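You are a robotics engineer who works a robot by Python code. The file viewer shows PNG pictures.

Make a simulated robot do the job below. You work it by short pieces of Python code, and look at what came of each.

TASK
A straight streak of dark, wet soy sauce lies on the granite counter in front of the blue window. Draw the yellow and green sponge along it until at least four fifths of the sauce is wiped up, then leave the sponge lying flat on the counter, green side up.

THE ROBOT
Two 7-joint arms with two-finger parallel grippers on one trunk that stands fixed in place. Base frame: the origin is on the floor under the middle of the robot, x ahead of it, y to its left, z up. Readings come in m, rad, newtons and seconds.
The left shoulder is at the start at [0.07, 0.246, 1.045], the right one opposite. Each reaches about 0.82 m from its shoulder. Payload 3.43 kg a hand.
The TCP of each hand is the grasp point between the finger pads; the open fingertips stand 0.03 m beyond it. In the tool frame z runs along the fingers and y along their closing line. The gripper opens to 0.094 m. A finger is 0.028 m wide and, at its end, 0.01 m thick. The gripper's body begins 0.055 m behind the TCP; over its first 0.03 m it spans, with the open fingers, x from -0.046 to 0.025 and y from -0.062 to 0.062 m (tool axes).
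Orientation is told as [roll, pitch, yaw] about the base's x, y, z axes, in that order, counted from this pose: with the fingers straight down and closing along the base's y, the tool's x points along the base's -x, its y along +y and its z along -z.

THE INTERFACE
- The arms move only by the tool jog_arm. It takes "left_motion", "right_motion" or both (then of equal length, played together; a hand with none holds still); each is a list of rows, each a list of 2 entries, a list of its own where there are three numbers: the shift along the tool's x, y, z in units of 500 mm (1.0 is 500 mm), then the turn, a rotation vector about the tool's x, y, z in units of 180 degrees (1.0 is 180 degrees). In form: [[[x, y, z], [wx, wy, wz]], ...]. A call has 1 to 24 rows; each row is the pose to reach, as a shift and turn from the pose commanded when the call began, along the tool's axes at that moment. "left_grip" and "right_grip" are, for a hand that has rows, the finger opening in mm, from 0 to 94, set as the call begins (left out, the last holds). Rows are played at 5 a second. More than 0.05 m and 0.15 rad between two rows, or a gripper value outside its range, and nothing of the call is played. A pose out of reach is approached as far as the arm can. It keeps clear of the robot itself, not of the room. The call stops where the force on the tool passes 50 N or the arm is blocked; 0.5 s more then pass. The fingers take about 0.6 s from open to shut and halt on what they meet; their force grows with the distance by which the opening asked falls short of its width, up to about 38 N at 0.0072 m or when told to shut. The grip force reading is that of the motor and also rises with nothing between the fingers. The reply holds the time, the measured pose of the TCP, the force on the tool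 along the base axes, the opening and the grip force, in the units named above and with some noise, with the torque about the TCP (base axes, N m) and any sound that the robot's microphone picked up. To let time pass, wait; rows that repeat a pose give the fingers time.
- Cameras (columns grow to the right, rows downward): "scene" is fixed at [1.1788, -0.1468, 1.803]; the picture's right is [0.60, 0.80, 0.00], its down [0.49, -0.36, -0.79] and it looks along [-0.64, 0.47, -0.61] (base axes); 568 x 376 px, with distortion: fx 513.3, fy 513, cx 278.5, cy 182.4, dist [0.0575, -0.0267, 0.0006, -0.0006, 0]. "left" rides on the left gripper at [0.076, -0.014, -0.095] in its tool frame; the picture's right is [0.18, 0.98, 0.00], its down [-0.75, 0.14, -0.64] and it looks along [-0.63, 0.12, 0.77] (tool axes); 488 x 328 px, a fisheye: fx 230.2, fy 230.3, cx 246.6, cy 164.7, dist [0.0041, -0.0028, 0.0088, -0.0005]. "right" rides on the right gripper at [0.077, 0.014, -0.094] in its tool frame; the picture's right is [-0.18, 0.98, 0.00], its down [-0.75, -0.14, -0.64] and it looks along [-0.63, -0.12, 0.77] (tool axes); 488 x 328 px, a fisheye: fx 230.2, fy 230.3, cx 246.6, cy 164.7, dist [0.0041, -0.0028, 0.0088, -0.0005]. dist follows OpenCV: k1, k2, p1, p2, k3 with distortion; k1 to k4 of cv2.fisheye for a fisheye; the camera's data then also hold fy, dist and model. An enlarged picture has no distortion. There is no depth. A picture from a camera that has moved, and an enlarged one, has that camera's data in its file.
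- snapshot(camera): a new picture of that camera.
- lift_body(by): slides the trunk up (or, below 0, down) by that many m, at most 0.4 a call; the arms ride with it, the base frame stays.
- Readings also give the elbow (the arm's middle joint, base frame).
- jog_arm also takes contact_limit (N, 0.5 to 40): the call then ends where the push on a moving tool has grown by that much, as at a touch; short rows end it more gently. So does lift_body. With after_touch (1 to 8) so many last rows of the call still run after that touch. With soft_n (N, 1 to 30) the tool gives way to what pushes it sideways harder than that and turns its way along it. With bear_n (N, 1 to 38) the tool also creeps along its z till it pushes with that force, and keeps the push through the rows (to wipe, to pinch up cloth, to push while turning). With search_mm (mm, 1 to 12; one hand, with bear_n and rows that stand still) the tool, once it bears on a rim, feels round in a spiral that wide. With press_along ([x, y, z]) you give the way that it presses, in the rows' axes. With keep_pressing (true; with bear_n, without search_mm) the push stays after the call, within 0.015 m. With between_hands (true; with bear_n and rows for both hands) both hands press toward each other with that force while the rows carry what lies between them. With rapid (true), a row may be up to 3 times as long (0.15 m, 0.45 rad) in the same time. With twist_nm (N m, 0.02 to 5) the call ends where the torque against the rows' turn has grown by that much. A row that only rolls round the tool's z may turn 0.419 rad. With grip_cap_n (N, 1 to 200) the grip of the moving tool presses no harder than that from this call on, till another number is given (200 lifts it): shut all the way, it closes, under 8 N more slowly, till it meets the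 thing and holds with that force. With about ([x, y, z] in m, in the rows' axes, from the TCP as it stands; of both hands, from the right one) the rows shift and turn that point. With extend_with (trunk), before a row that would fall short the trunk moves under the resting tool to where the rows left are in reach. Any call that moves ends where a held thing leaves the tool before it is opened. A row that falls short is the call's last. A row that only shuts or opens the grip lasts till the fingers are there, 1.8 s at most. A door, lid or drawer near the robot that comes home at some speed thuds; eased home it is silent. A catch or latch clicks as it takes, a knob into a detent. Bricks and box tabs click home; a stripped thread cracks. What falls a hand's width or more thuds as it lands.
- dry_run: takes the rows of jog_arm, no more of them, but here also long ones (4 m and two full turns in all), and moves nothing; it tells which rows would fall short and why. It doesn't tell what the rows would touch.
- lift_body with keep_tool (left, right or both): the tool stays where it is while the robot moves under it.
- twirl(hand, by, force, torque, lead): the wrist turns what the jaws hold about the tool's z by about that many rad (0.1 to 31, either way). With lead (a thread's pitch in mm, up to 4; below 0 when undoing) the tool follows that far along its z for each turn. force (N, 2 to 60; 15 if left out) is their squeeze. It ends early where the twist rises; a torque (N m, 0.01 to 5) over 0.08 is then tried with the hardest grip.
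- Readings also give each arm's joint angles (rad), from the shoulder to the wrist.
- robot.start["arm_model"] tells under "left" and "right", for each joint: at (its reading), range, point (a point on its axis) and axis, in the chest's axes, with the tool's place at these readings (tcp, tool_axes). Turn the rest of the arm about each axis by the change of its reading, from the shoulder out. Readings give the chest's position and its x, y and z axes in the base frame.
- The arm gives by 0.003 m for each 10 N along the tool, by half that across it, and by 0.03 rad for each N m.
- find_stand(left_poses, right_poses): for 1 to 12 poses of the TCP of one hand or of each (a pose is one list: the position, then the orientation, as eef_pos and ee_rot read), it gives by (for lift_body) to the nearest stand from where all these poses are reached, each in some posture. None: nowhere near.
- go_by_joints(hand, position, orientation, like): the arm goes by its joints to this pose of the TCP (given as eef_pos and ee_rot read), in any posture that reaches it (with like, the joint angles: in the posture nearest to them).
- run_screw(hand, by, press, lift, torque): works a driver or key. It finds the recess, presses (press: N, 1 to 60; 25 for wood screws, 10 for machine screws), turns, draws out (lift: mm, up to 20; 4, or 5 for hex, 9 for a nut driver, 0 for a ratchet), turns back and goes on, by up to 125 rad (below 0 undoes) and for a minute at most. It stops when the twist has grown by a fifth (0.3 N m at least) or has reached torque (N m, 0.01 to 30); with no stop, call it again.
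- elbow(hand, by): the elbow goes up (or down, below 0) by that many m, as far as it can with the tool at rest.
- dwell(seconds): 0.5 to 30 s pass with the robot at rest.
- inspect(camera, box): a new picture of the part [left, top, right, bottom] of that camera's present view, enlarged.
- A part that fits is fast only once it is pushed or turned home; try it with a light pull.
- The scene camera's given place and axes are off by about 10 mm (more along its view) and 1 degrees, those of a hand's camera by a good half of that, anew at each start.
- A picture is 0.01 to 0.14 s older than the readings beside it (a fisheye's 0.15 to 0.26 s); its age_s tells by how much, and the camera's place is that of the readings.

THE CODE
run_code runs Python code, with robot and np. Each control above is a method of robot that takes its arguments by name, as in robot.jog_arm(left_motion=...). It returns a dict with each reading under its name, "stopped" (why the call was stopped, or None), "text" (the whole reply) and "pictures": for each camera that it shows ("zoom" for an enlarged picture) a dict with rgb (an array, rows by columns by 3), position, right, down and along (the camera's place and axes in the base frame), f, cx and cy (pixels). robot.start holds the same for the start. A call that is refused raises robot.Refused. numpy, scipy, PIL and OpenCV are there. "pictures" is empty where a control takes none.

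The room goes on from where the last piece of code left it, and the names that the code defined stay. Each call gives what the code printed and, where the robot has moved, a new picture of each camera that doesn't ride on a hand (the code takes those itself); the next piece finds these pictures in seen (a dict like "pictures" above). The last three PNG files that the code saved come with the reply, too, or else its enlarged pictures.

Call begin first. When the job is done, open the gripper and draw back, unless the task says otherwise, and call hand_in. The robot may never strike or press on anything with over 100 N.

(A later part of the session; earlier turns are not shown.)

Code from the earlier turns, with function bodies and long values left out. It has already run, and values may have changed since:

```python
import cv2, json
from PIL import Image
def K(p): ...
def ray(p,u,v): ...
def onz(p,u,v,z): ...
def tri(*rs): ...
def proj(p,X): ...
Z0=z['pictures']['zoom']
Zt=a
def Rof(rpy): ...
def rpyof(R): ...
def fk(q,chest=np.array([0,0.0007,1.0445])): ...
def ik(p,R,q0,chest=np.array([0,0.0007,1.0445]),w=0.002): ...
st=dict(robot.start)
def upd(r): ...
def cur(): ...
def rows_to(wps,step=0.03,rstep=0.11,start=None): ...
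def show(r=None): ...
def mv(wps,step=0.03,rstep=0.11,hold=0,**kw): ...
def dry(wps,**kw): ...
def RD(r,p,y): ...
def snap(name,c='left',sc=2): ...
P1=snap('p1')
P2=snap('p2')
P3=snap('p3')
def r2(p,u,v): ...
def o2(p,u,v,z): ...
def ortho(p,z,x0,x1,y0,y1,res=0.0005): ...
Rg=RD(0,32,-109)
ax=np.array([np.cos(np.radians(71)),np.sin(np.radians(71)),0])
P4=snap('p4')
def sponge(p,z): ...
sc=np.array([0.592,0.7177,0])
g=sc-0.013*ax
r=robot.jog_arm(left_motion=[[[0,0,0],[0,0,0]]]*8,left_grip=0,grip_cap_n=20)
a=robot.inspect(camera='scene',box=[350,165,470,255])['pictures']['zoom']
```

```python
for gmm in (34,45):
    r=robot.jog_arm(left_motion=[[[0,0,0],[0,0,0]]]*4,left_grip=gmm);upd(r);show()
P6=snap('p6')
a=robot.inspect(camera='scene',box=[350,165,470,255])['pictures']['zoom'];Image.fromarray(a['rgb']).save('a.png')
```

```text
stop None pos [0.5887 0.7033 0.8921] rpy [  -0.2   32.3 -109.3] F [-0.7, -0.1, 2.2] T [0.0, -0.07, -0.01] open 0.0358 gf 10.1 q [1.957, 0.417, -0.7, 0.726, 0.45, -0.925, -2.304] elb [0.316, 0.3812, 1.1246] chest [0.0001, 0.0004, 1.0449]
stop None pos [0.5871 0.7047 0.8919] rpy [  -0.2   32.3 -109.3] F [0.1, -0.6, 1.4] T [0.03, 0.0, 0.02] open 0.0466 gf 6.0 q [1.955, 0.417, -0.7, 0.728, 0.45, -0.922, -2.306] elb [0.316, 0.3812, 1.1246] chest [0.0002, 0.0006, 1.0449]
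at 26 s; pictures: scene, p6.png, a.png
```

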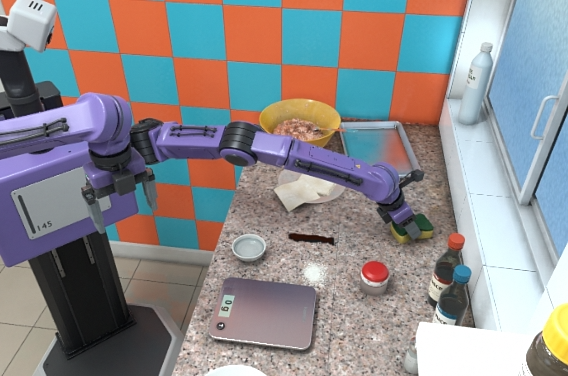

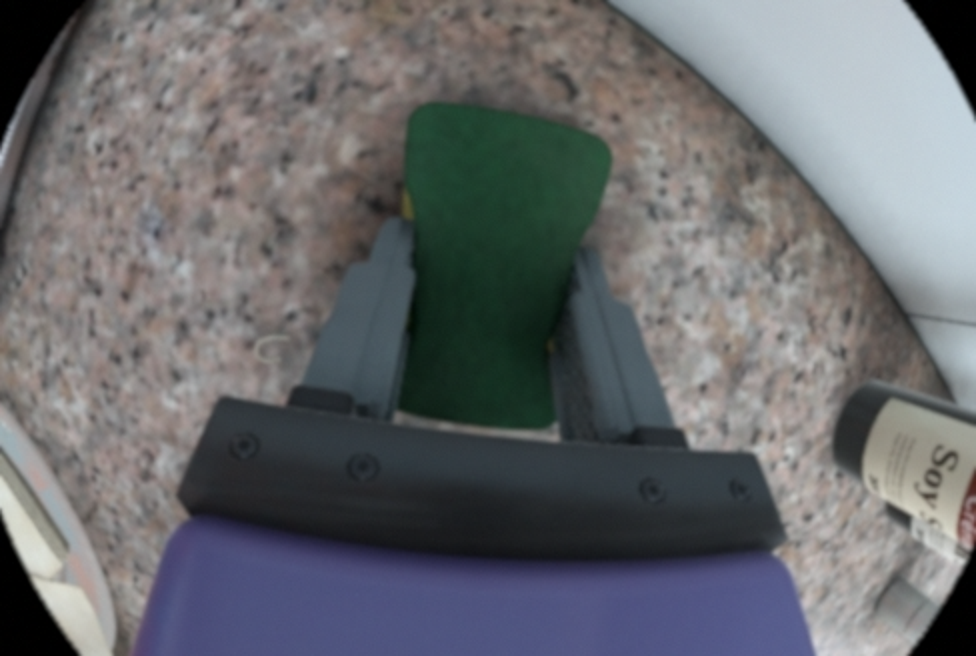

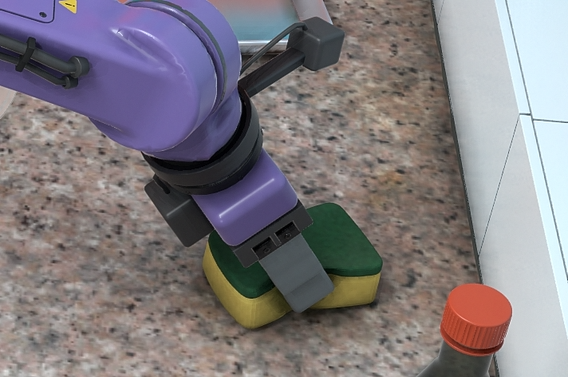

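```python
p,R=cur()
mv([(p+[0,0,0.04],Rg)],step=0.012)
for P,uvs in ((P1,[(551,154),(578,173),(465,266),(490,278)]),(P2,[(525,340),(565,363)])):
    print([o2(P,*uv,0.85) for uv in uvs])
A=np.array([0.491,0.533,0]);B=np.array([0.407,0.452,0]);d=(A-B)/np.linalg.norm(A-B);ang=np.degrees(np.arctan2(d[1],d[0]));print(ang)
Rw=RD(0,32,ang-180)
s0=A+0.045*d-0.013*d; s1=B-0.005*d-0.013*d
dry([(s0+[0,0,0.93],Rw),(s0+[0,0,0.886],Rw),(s1+[0,0,0.886],Rw)])
P7=snap('p7')
a=robot.inspect(camera='scene',box=[350,150,470,250])['pictures']['zoom'];Image.fromarray(a['rgb']).save('a.png')
```

```text
stop None pos [0.5879 0.7044 0.9269] rpy [   0.1   31.6 -108.8] F [0.0, 0.1, -0.3] T [-0.02, -0.01, 0.03] open 0.0502 gf 6.5 q [2.012, 0.431, -0.7, 0.682, 0.447, -1.028, -2.276] elb [0.3096, 0.3882, 1.1348] chest [0.0004, 0.0007, 1.0449]
[array([0.4803, 0.5407, 0.85  ]), array([0.5002, 0.5233, 0.85  ]), array([0.4006, 0.4593, 0.85  ]), array([0.4194, 0.4459, 0.85  ])]
[array([0.4804, 0.5439, 0.85  ]), array([0.5016, 0.5264, 0.85  ])]
43.958373323990024
every row is in reach
at 28 s; pictures: scene, p7.png, a.png
```

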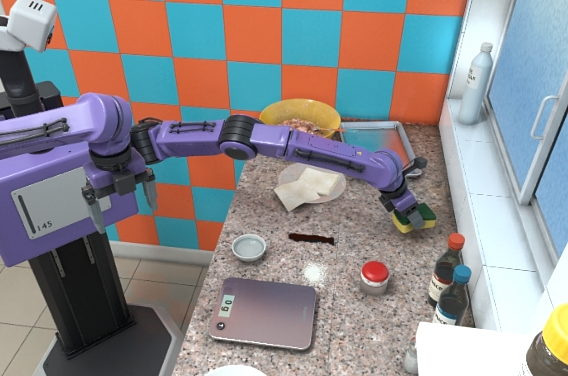

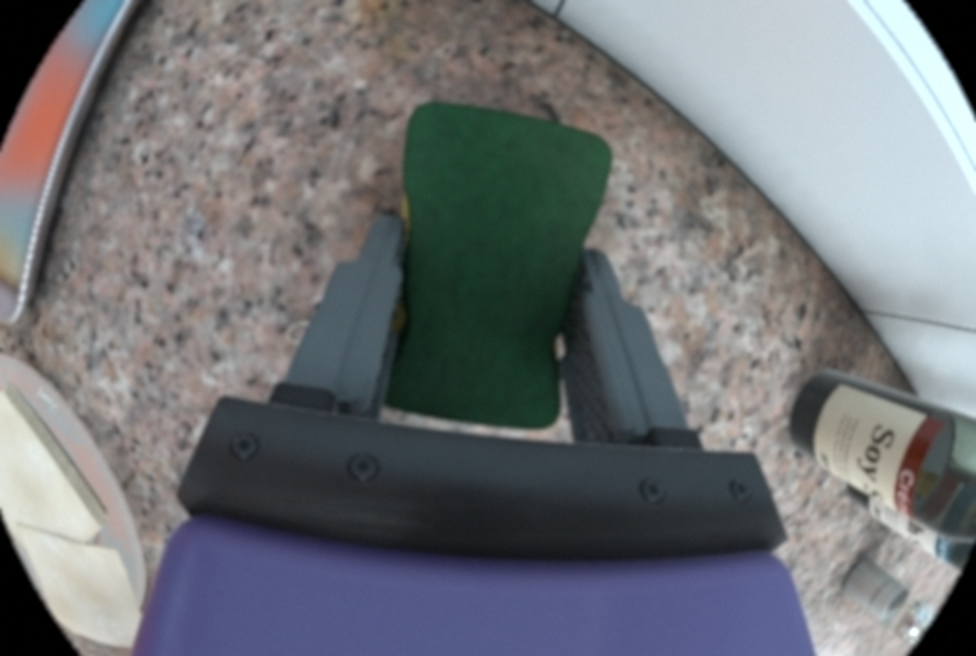

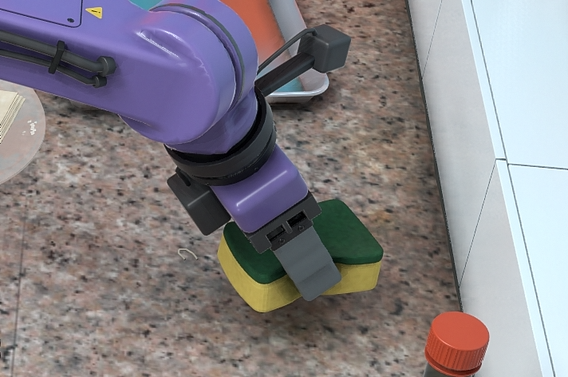

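```python
r=robot.jog_arm(left_motion=[[[0,0,0],[0,0,0]]]*4,left_grip=40);upd(r);show()
mv([(s0+[0,0,0.927],Rw)],step=0.015,rstep=0.05,hold=2)
mv([(s0+[0,0,0.897],Rw)],step=0.008,hold=2)
P8=snap('p8')
a=robot.inspect(camera='scene',box=[270,160,420,270])['pictures']['zoom'];Image.fromarray(a['rgb']).save('a.png')
```

```text
stop None pos [0.588  0.7043 0.9265] rpy [   0.1   31.6 -108.8] F [0.4, 0.2, 0.5] T [0.01, 0.05, 0.01] open 0.0415 gf 6.7 q [2.011, 0.431, -0.7, 0.681, 0.447, -1.03, -2.276] elb [0.3113, 0.3849, 1.1318] chest [0.0004, 0.0007, 1.0449]
stop None pos [0.5122 0.5563 0.9304] rpy [   0.1   32.4 -136. ] F [0.2, -0.6, 0.8] T [-0.01, 0.01, 0.0] open 0.0416 gf 7.1 q [2.679, 0.222, -0.545, 1.77, -0.061, -0.363, -2.712] elb [0.2174, 0.3253, 1.2867] chest [0.0003, 0.0008, 1.0447]
stop None pos [0.5154 0.555  0.8949] rpy [   0.1   31.9 -135.8] F [-0.5, 0.0, -0.6] T [0.02, 0.0, 0.04] open 0.0416 gf 6.9 q [2.609, 0.258, -0.518, 1.766, -0.131, -0.29, -2.67] elb [0.2291, 0.3341, 1.2706] chest [0.0004, 0.0006, 1.045]
at 34 s; pictures: scene, p8.png, a.png
```

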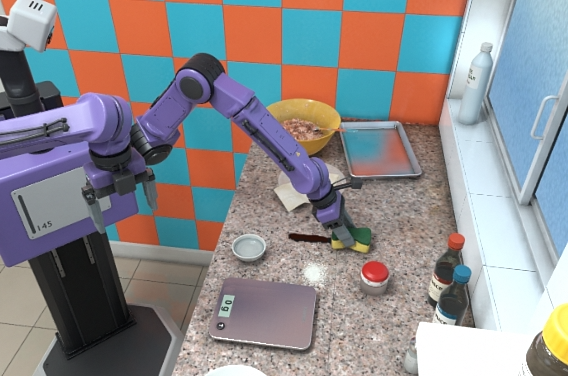

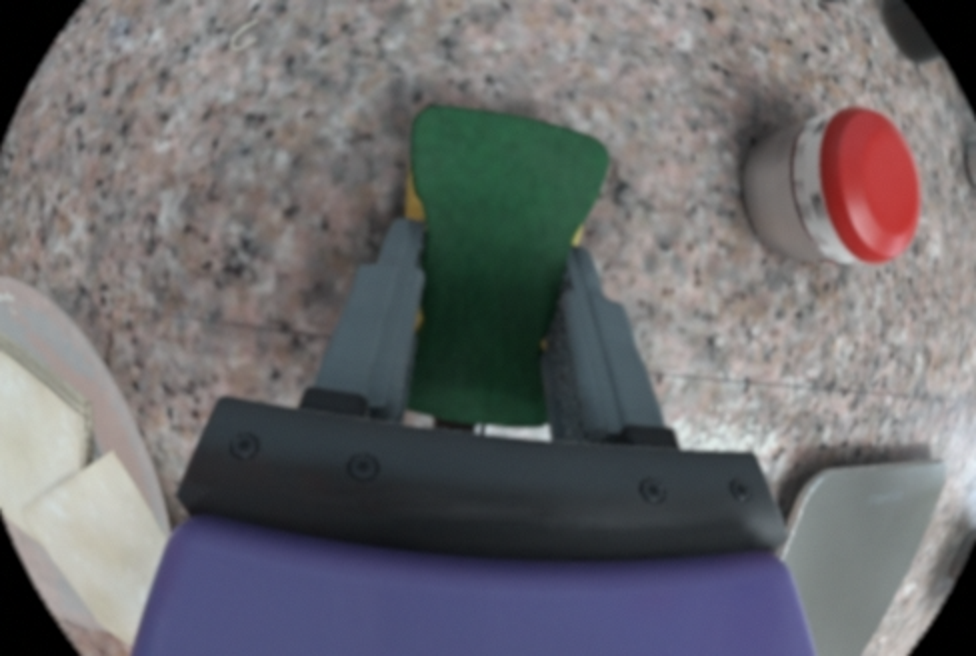

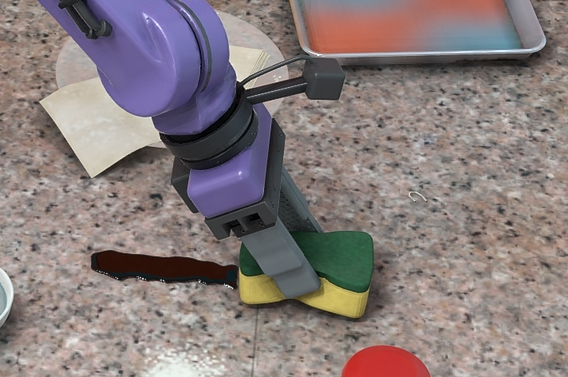

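```python
def still(n=4):
    r=robot.jog_arm(left_motion=[[[0,0,0],[0,0,0]]]*n);upd(r);show()
def rel(dv,n=2,hold=3,**kw):
    p,R=cur();rows=[[list(map(float,R.T@np.array(dv)*i/n/0.5)),[0,0,0]] for i in range(1,n+1)];rows+=[rows[-1]]*hold
    r=robot.jog_arm(left_motion=rows,**kw);upd(r);show();return r
still()
for i in range(4):
    rel([0,0,-0.003])
    if st['left_wrist_force'][2]>4 or st['left_eef_pos'][2]<0.8865: break
a=robot.inspect(camera='scene',box=[300,190,400,266])['pictures']['zoom'];Image.fromarray(a['rgb']).save('a.png')
```

```text
stop None pos [0.5154 0.5551 0.895 ] rpy [   0.1   31.9 -135.8] F [0.1, 0.3, -0.1] T [0.0, -0.04, -0.02] open 0.0416 gf 7.0 q [2.609, 0.258, -0.518, 1.766, -0.131, -0.29, -2.67] elb [0.2291, 0.3341, 1.2706] chest [0.0004, 0.0007, 1.045]
stop None pos [0.5155 0.5544 0.8927] rpy [   0.1   31.9 -135.8] F [-0.1, -1.0, 1.3] T [0.02, -0.02, -0.03] open 0.0416 gf 7.7 q [2.604, 0.258, -0.518, 1.77, -0.133, -0.281, -2.67] elb [0.2343, 0.3358, 1.2702] chest [0.0003, 0.0006, 1.045]
stop None pos [0.5152 0.5546 0.8894] rpy [   0.    32.  -135.8] F [1.2, 0.7, 1.8] T [0.04, 0.01, -0.01] open 0.042 gf 8.0 q [2.599, 0.26, -0.517, 1.77, -0.136, -0.274, -2.67] elb [0.2348, 0.3365, 1.2674] chest [0.0001, 0.0004, 1.045]
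stop None pos [0.5151 0.5533 0.8893] rpy [   0.2   32.1 -136. ] F [-0.6, 0.8, 5.1] T [0.03, 0.02, -0.01] open 0.0422 gf 8.5 q [2.594, 0.26, -0.517, 1.77, -0.138, -0.265, -2.67] elb [0.2396, 0.3338, 1.2678] chest [-0.0001, 0.0002, 1.045]
at 38 s; pictures: scene, a.png
```

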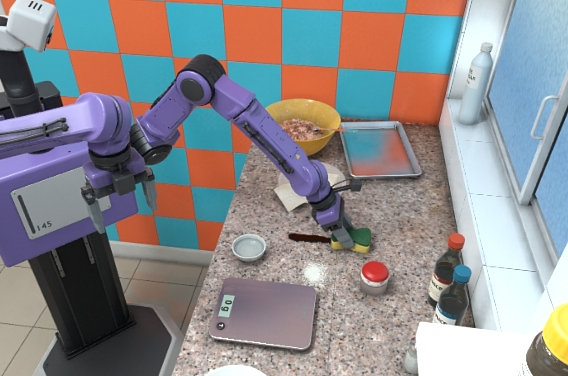

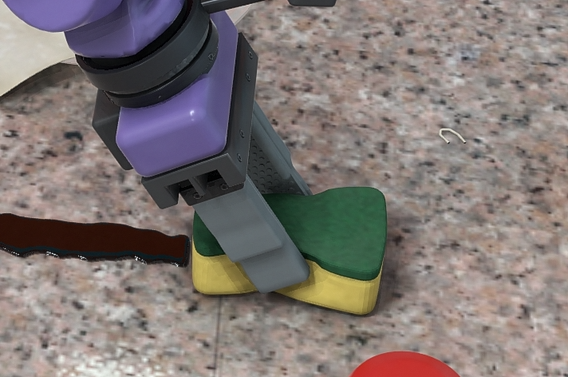

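```python
def wipe(target,n=20,f=5):
    p,R=cur();dv=np.array(target)-p;dv[2]=0
    rows=[[list(map(float,R.T@dv*i/n/0.5)),[0,0,0]] for i in range(1,n+1)]
    r=robot.jog_arm(left_motion=rows,bear_n=f,press_along=list(map(float,R.T@np.array([0,0,-1.]))));upd(r);show();print(r['text'].split('\n')[-1]);return r
wipe((s0+s1)/2)
P9=snap('p9')
a=robot.inspect(camera='scene',box=[260,185,385,270])['pictures']['zoom'];Image.fromarray(a['rgb']).save('a.png')
```

```text
stop None pos [0.4545 0.4988 0.8895] rpy [   0.2   32.3 -135.8] F [1.4, 1.6, 5.2] T [0.06, -0.06, -0.03] open 0.0422 gf 8.4 q [2.737, 0.099, -0.536, 2.11, -0.178, -0.101, -2.648] elb [0.2056, 0.2865, 1.2996] chest [0.0001, 0.0004, 1.045]
chest axes: [[1.0, 0.0, 0.0001], [0.0, 1.0, 0.0002], [-0.0001, -0.0002, 1.0]]
at 43 s; pictures: scene, p9.png, a.png
```

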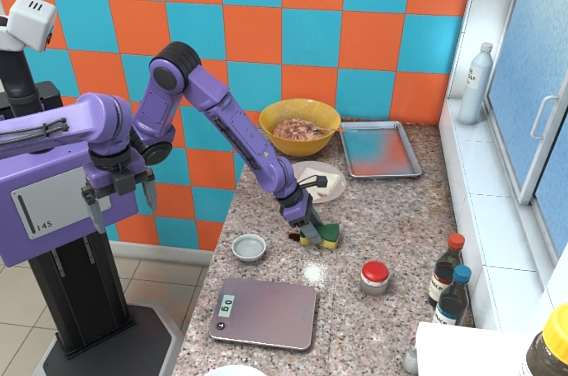

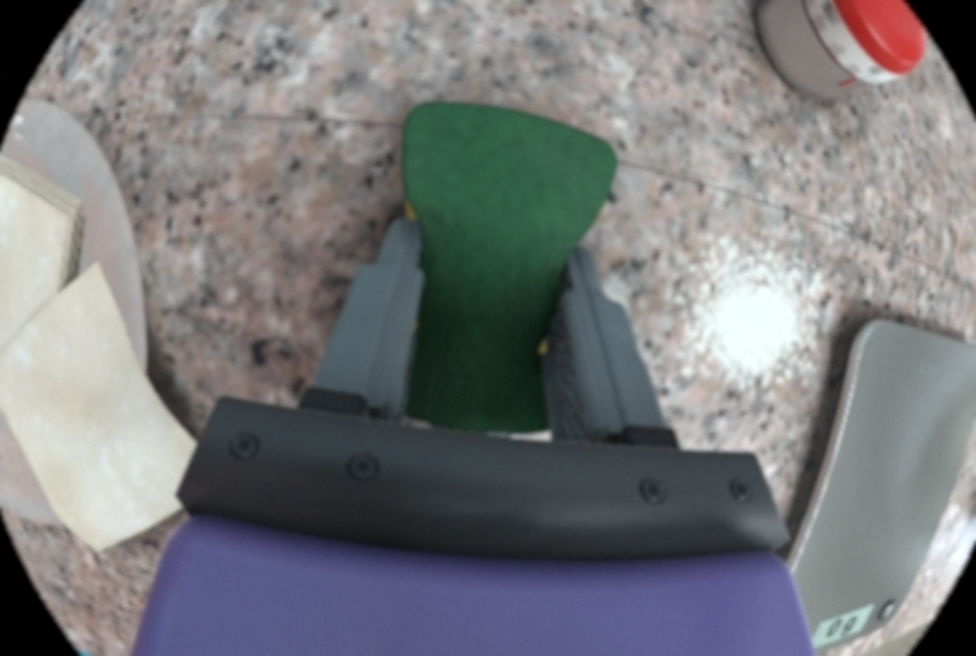

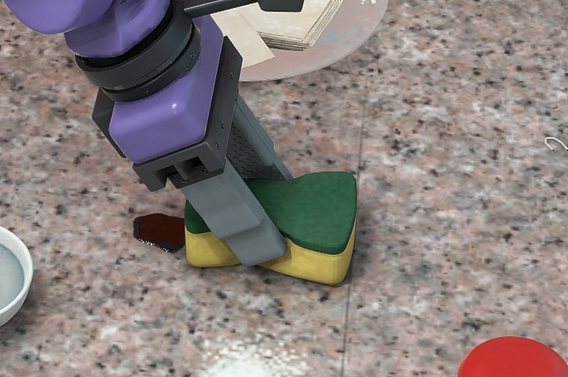

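```python
n_=np.array([d[1],-d[0],0])
rim=np.array([o2(P1,*uv,0.883) for uv in [(440,410),(487,369),(535,408)]]);print(rim, (rim-B)@d,(rim-B)@n_)
s1=B+0.002*d-0.013*d
wipe(s1)
P10=snap('p10')
a=robot.inspect(camera='scene',box=[225,185,360,275])['pictures']['zoom'];Image.fromarray(a['rgb']).save('a.png')
```

```text
[[0.3603 0.3454 0.883 ]
 [0.4064 0.3797 0.883 ]
 [0.4421 0.3339 0.883 ]] [-0.1076 -0.0506 -0.0567] [0.0443 0.0516 0.1094]
stop None pos [0.3986 0.4446 0.8873] rpy [   0.2   32.2 -135.8] F [2.2, 0.9, 4.2] T [0.07, -0.04, -0.03] open 0.0422 gf 8.1 q [2.866, -0.063, -0.496, 2.393, -0.185, 0.002, -2.606] elb [0.1749, 0.2442, 1.3158] chest [0.0001, 0.0004, 1.045]
chest axes: [[1.0, 0.0, 0.0001], [0.0, 1.0, 0.0001], [-0.0001, -0.0001, 1.0]]
at 47 s; pictures: scene, p10.png, a.png
```

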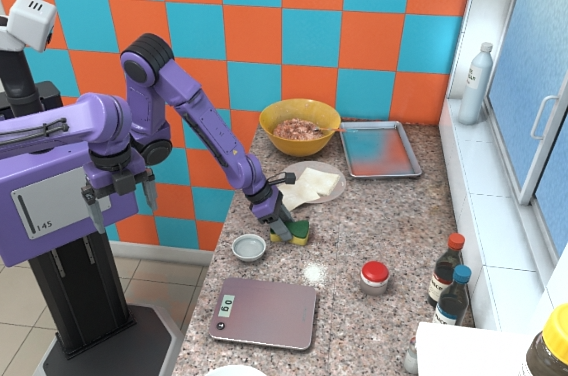

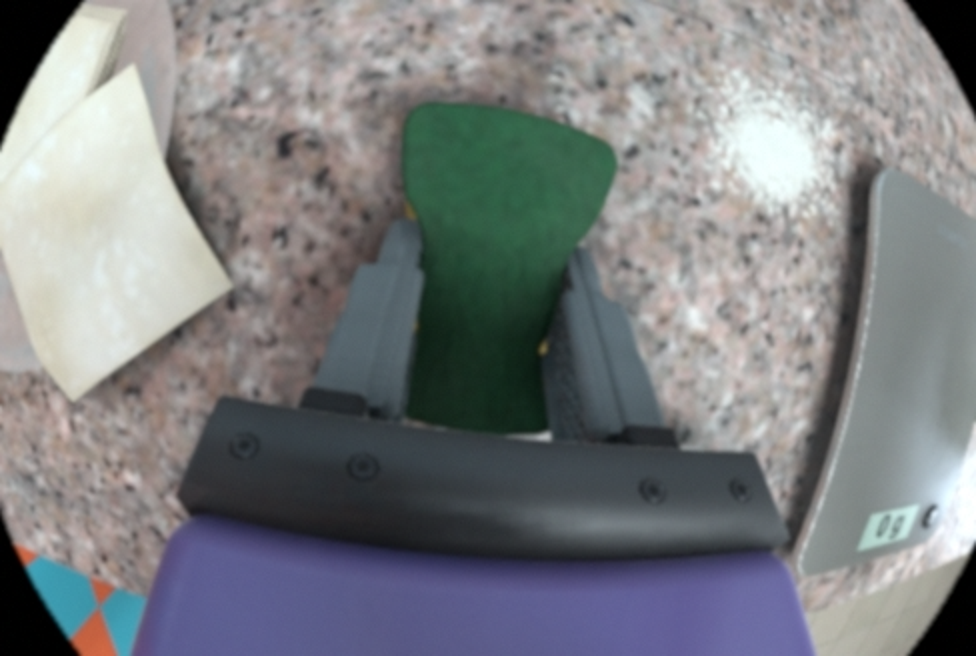

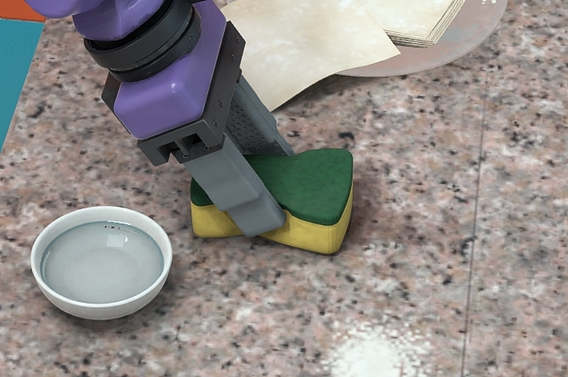

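```python
p,R=cur()
mv([(p+[0,0,0.03],Rw),(s0+0.02*d+[0,0,0.925],Rw)],step=0.015,hold=2)
a=robot.inspect(camera='scene',box=[265,205,360,268])['pictures']['zoom'];Image.fromarray(a['rgb']).save('a.png');Zt1=a
Image.fromarray(np.vstack([Zt['rgb'],Zt1['rgb']])).resize((852,1131),Image.BICUBIC).save('cmp.png')
```

```text
stop None pos [0.5281 0.5688 0.9208] rpy [  -0.3   31.5 -136.2] F [0.2, 0.0, -0.5] T [-0.02, 0.02, 0.02] open 0.0417 gf 7.3 q [2.623, 0.279, -0.517, 1.669, -0.096, -0.415, -2.67] elb [0.2288, 0.3396, 1.2691] chest [-0.0003, 0.0006, 1.0456]
at 51 s; pictures: scene, a.png, cmp.png
```

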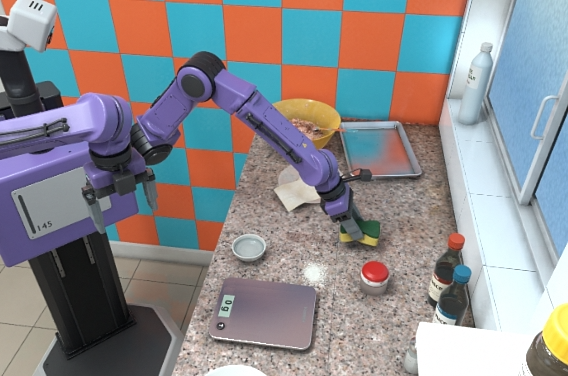

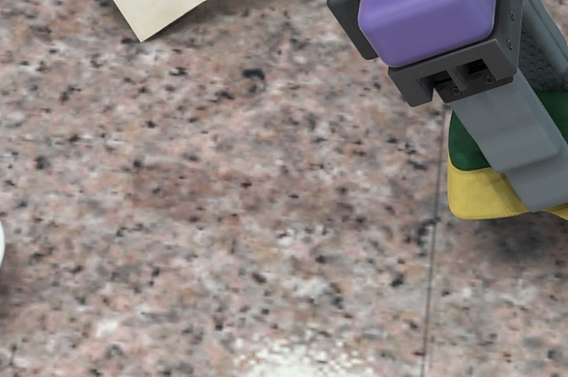

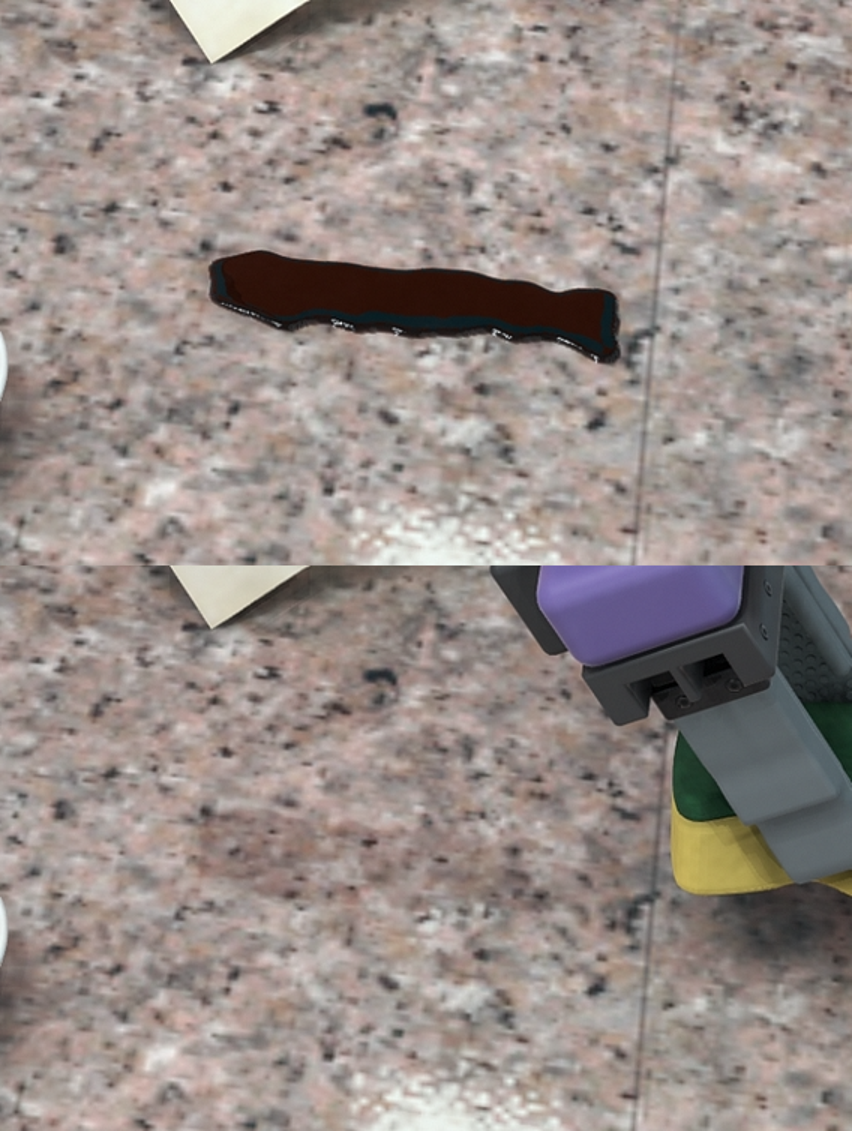

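```python
mv([(s0+[0,0,0.897],Rw)],step=0.008,hold=2)
mv([(s0+[0,0,0.890],Rw)],step=0.003,hold=2)
wipe((s0+s1)/2,n=14);wipe(s1,n=14)
wipe((s0+s1)/2,n=14);wipe(s0,n=14)
p,R=cur()
mv([(p+[0,0,0.02],Rw),(s0+0.02*d+[0,0,0.925],Rw)],step=0.012,hold=2)
a=robot.inspect(camera='scene',box=[265,205,360,268])['pictures']['zoom'];Zt2=a
Image.fromarray(np.vstack([Zt1['rgb'],Zt2['rgb']])).resize((852,1131),Image.BICUBIC).save('cmp.png')
P11=snap('p11')
```

```text
stop None pos [0.516  0.5561 0.8987] rpy [   0.1   32.1 -135.9] F [-0.3, -0.2, 0.4] T [0.02, -0.02, 0.01] open 0.0417 gf 7.4 q [2.616, 0.253, -0.522, 1.773, -0.129, -0.284, -2.674] elb [0.2298, 0.3328, 1.2726] chest [-0.0004, 0.0004, 1.0456]
stop None pos [0.5146 0.5534 0.8921] rpy [  -0.2   32.  -136.3] F [0.3, 1.2, 2.6] T [-0.01, 0.0, 0.0] open 0.042 gf 7.5 q [2.604, 0.26, -0.52, 1.777, -0.14, -0.269, -2.679] elb [0.235, 0.335, 1.2682] chest [0.0002, 0.0003, 1.0455]
stop None pos [0.4562 0.5004 0.8888] rpy [  -0.1   32.3 -136.3] F [2.6, 1.8, 4.2] T [0.1, -0.08, -0.01] open 0.042 gf 8.3 q [2.733, 0.106, -0.538, 2.101, -0.18, -0.105, -2.656] elb [0.2066, 0.2895, 1.2979] chest [0.0002, 0.0003, 1.0455]
chest axes: [[1.0, 0.0, 0.0001], [0.0, 1.0, 0.0002], [-0.0001, -0.0002, 1.0]]
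stop None pos [0.3988 0.4456 0.8873] rpy [  -0.1   32.3 -136.3] F [0.6, 2.4, 4.7] T [0.07, -0.05, -0.04] open 0.042 gf 7.8 q [2.866, -0.059, -0.497, 2.393, -0.187, 0.009, -2.616] elb [0.1733, 0.2418, 1.3194] chest [0.0003, 0.0003, 1.0455]
chest axes: [[1.0, 0.0, 0.0001], [0.0, 1.0, 0.0001], [-0.0001, -0.0001, 1.0]]
stop None pos [0.4559 0.4974 0.8875] rpy [  -0.1   31.9 -136.3] F [-2.6, -2.2, 4.8] T [-0.06, 0.04, 0.01] open 0.042 gf 7.9 q [2.738, 0.103, -0.531, 2.108, -0.22, -0.112, -2.609] elb [0.2078, 0.2906, 1.2977] chest [-0.0001, 0.0, 1.0454]
chest axes: [[1.0, 0.0, 0.0005], [0.0, 1.0, 0.0005], [-0.0005, -0.0005, 1.0]]
stop None pos [0.5126 0.5562 0.8879] rpy [  -0.1   31.9 -136.2] F [-1.8, -1.8, 5.8] T [-0.03, 0.02, 0.02] open 0.042 gf 8.0 q [2.606, 0.283, -0.508, 1.773, -0.23, -0.267, -2.604] elb [0.2336, 0.3415, 1.2717] chest [-0.0013, -0.0007, 1.0456]
chest axes: [[1.0, 0.0, 0.0008], [0.0, 1.0, 0.0008], [-0.0008, -0.0008, 1.0]]
stop None pos [0.5283 0.5691 0.922 ] rpy [  -0.1   31.9 -136.3] F [0.0, 0.4, -0.1] T [0.01, -0.02, 0.02] open 0.0417 gf 7.1 q [2.646, 0.316, -0.496, 1.672, -0.213, -0.41, -2.592] elb [0.2214, 0.3519, 1.2712] chest [0.0001, -0.0001, 1.0455]
at 68 s; pictures: scene, cmp.png, p11.png
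```

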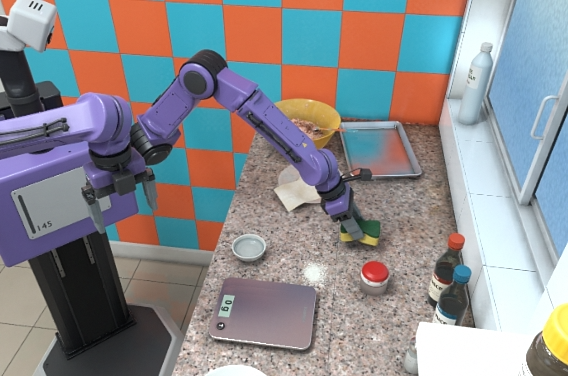

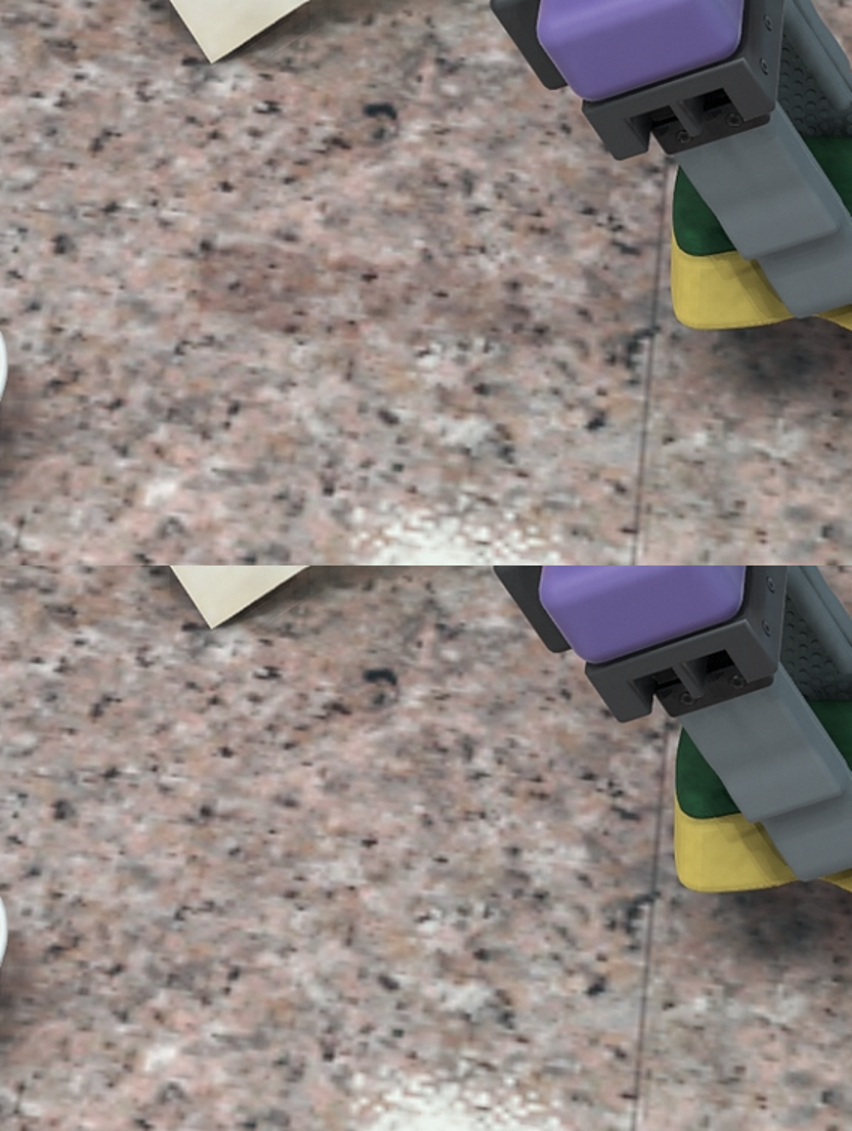

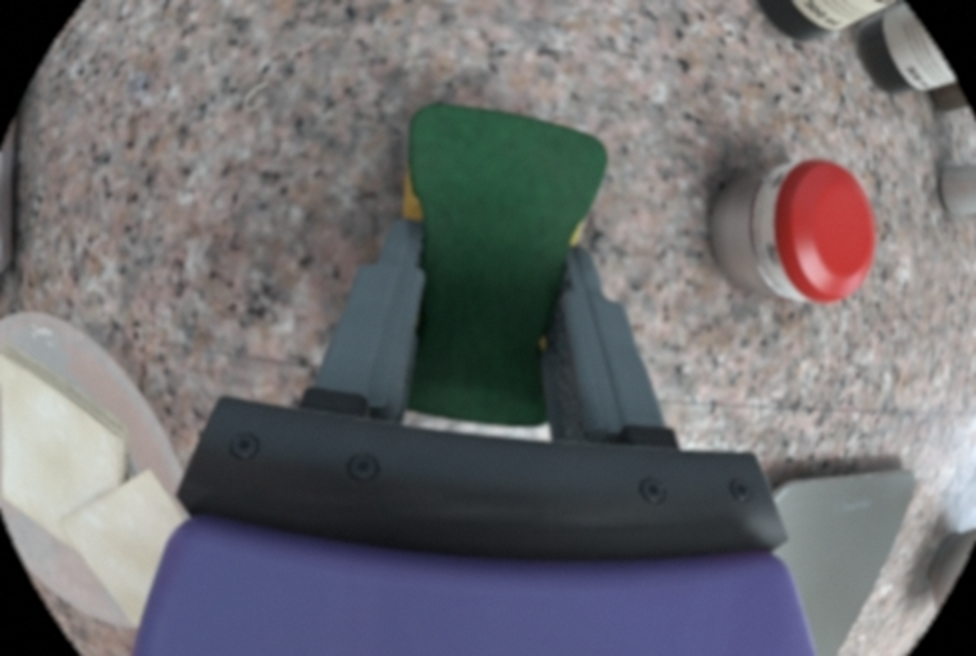

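```python
w=[(g+[0,0,0.925],Rg),(g+[0,0,0.892],Rg)]
dry(w)
mv(w[:1],step=0.015,rstep=0.05,hold=2)
mv(w[1:],step=0.005,hold=3,contact_limit=4)
a=robot.inspect(camera='scene',box=[350,165,470,255])['pictures']['zoom'];Image.fromarray(a['rgb']).save('a.png')
```

```text
every row is in reach
stop None pos [0.5888 0.7053 0.9255] rpy [  -0.1   32.2 -108.9] F [-0.5, -0.3, -0.7] T [0.02, -0.03, 0.01] open 0.0416 gf 7.3 q [2.07, 0.52, -0.442, 0.684, 0.061, -1.011, -2.147] elb [0.299, 0.4007, 1.1366] chest [-0.0001, -0.0003, 1.0455]
stop None pos [0.5872 0.7058 0.8914] rpy [  -0.1   31.9 -108.9] F [0.5, -0.3, 1.6] T [0.02, 0.02, 0.0] open 0.0417 gf 7.0 q [2.012, 0.531, -0.424, 0.691, 0.054, -0.953, -2.15] elb [0.3002, 0.4034, 1.1264] chest [-0.0, -0.0003, 1.0456]
at 73 s; pictures: scene, a.png
```

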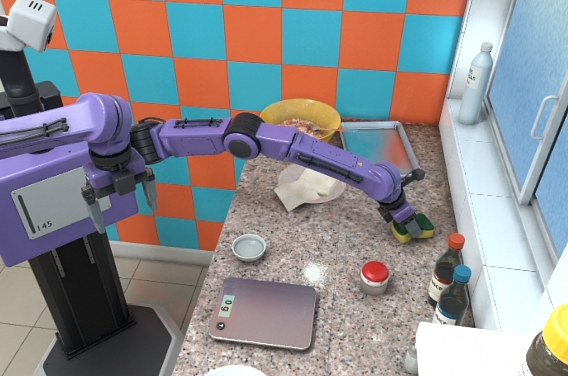

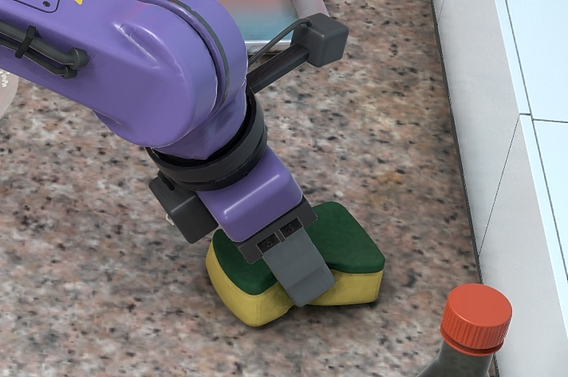

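```python
for gmm in (54,68,94):
    r=robot.jog_arm(left_motion=[[[0,0,0],[0,0,0]]]*3,left_grip=gmm);upd(r);show()
mv([(g-0.02*ax+[0,0,0.97],Rg)],step=0.015,hold=2)
P12=snap('p12');print(sponge(P12,0.877),sponge(P4,0.877) )
w=[([0.47,0.58,1.08],RD(0,25,-108)),([0.42,0.52,1.10],RD(0,15,-108))]
dry(w);mv(w);robot.dwell(seconds=2)
P13=snap('p13')
a=robot.inspect(camera='scene',box=[220,170,470,320])['pictures']['zoom']
Image.fromarray(np.vstack([Z0['rgb'],a['rgb']])).resize((852,1131),Image.BICUBIC).save('cmp.png')
```

```text
stop None pos [0.5877 0.7072 0.8914] rpy [  -0.1   31.7 -108.9] F [-0.3, -0.1, 0.5] T [0.0, -0.02, 0.02] open 0.0549 gf 4.5 q [2.011, 0.532, -0.424, 0.689, 0.054, -0.953, -2.15] elb [0.3009, 0.4047, 1.1266] chest [0.0001, -0.0001, 1.0455]
stop None pos [0.5878 0.7076 0.8923] rpy [  -0.1   31.7 -108.9] F [0.5, -0.3, -0.1] T [0.0, -0.02, -0.03] open 0.0679 gf 0.2 q [2.011, 0.532, -0.422, 0.684, 0.056, -0.956, -2.15] elb [0.3023, 0.4041, 1.1223] chest [0.0001, -0.0001, 1.0455]
stop None pos [0.5883 0.7057 0.8914] rpy [  -0.1   31.7 -108.9] F [0.4, -0.2, -0.5] T [0.01, 0.02, -0.01] open 0.0944 gf 0.1 q [2.014, 0.531, -0.424, 0.693, 0.052, -0.953, -2.15] elb [0.3022, 0.401, 1.1259] chest [0.0001, -0.0001, 1.0455]
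stop None pos [0.5801 0.6885 0.971 ] rpy [   0.2   32.4 -109. ] F [0.0, 0.6, -0.3] T [0.01, -0.03, -0.02] open 0.0944 gf 0.1 q [2.224, 0.44, -0.524, 0.833, 0.08, -1.019, -2.149] elb [0.2877, 0.3817, 1.1818] chest [-0.0005, 0.0006, 1.0481]
(array([0.5906, 0.7203]), 0.06336750793457031, 0.09304551696777344, 69.67686462402344) (array([0.5917, 0.7177]), 0.06352536773681641, 0.09314419555664062, 70.94229316711426)
every row is in reach
stop None pos [0.4208 0.5198 1.0994] rpy [   0.    14.9 -108.1] F [-0.5, 0.7, -0.5] T [-0.01, -0.01, 0.01] open 0.0944 gf 0.1 q [2.916, -0.047, -0.719, 1.641, 0.426, -1.347, -2.201] elb [0.1591, 0.2528, 1.322] chest [-0.0001, 0.0004, 1.0462]
at 83 s; pictures: scene, p12.png, p13.png, cmp.png
```

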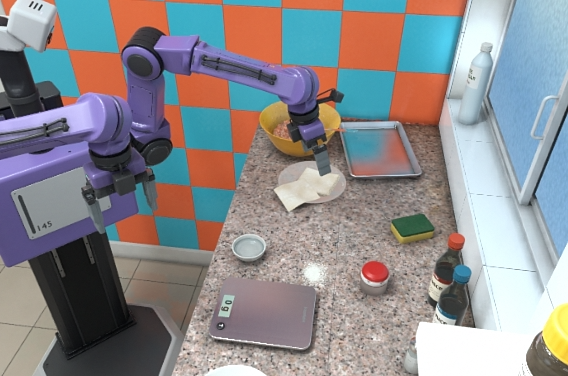

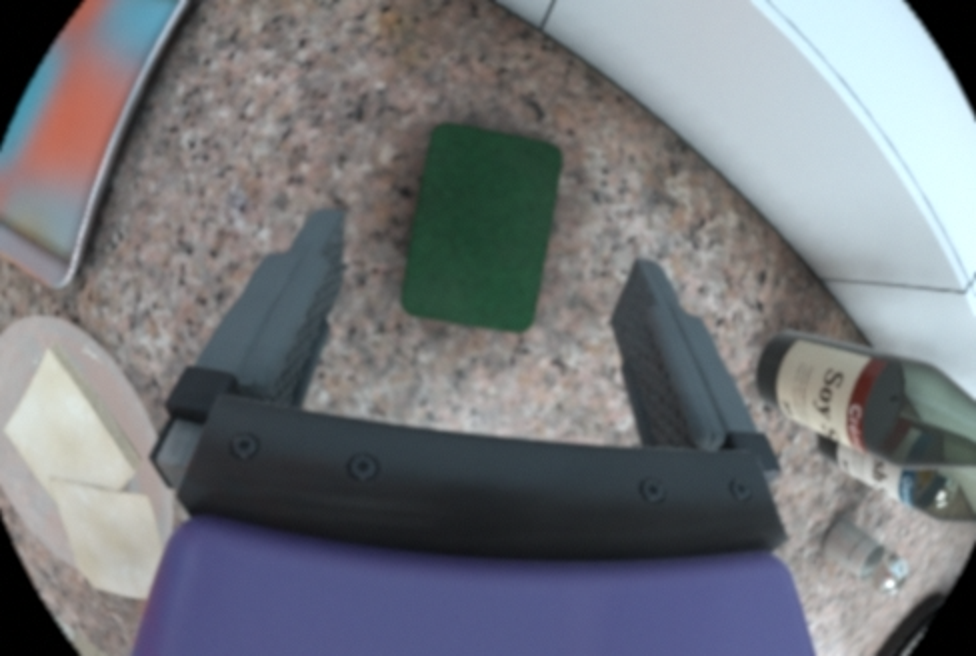

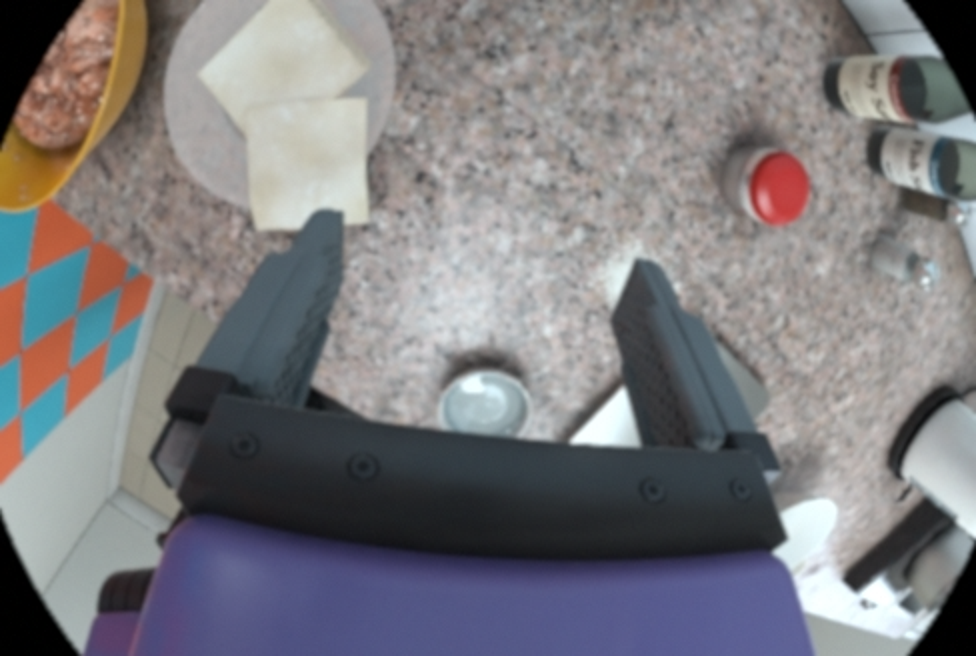

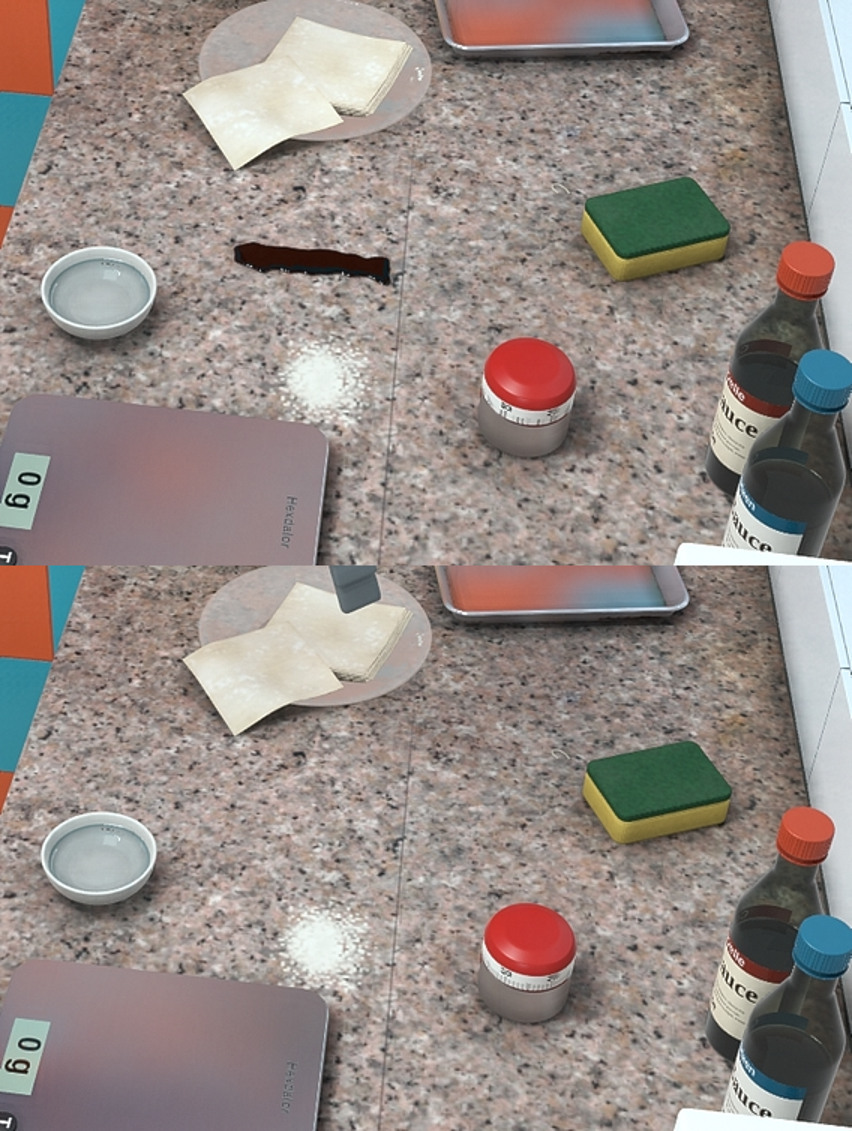

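Request:
hand_in()

```text
Handed in.
```

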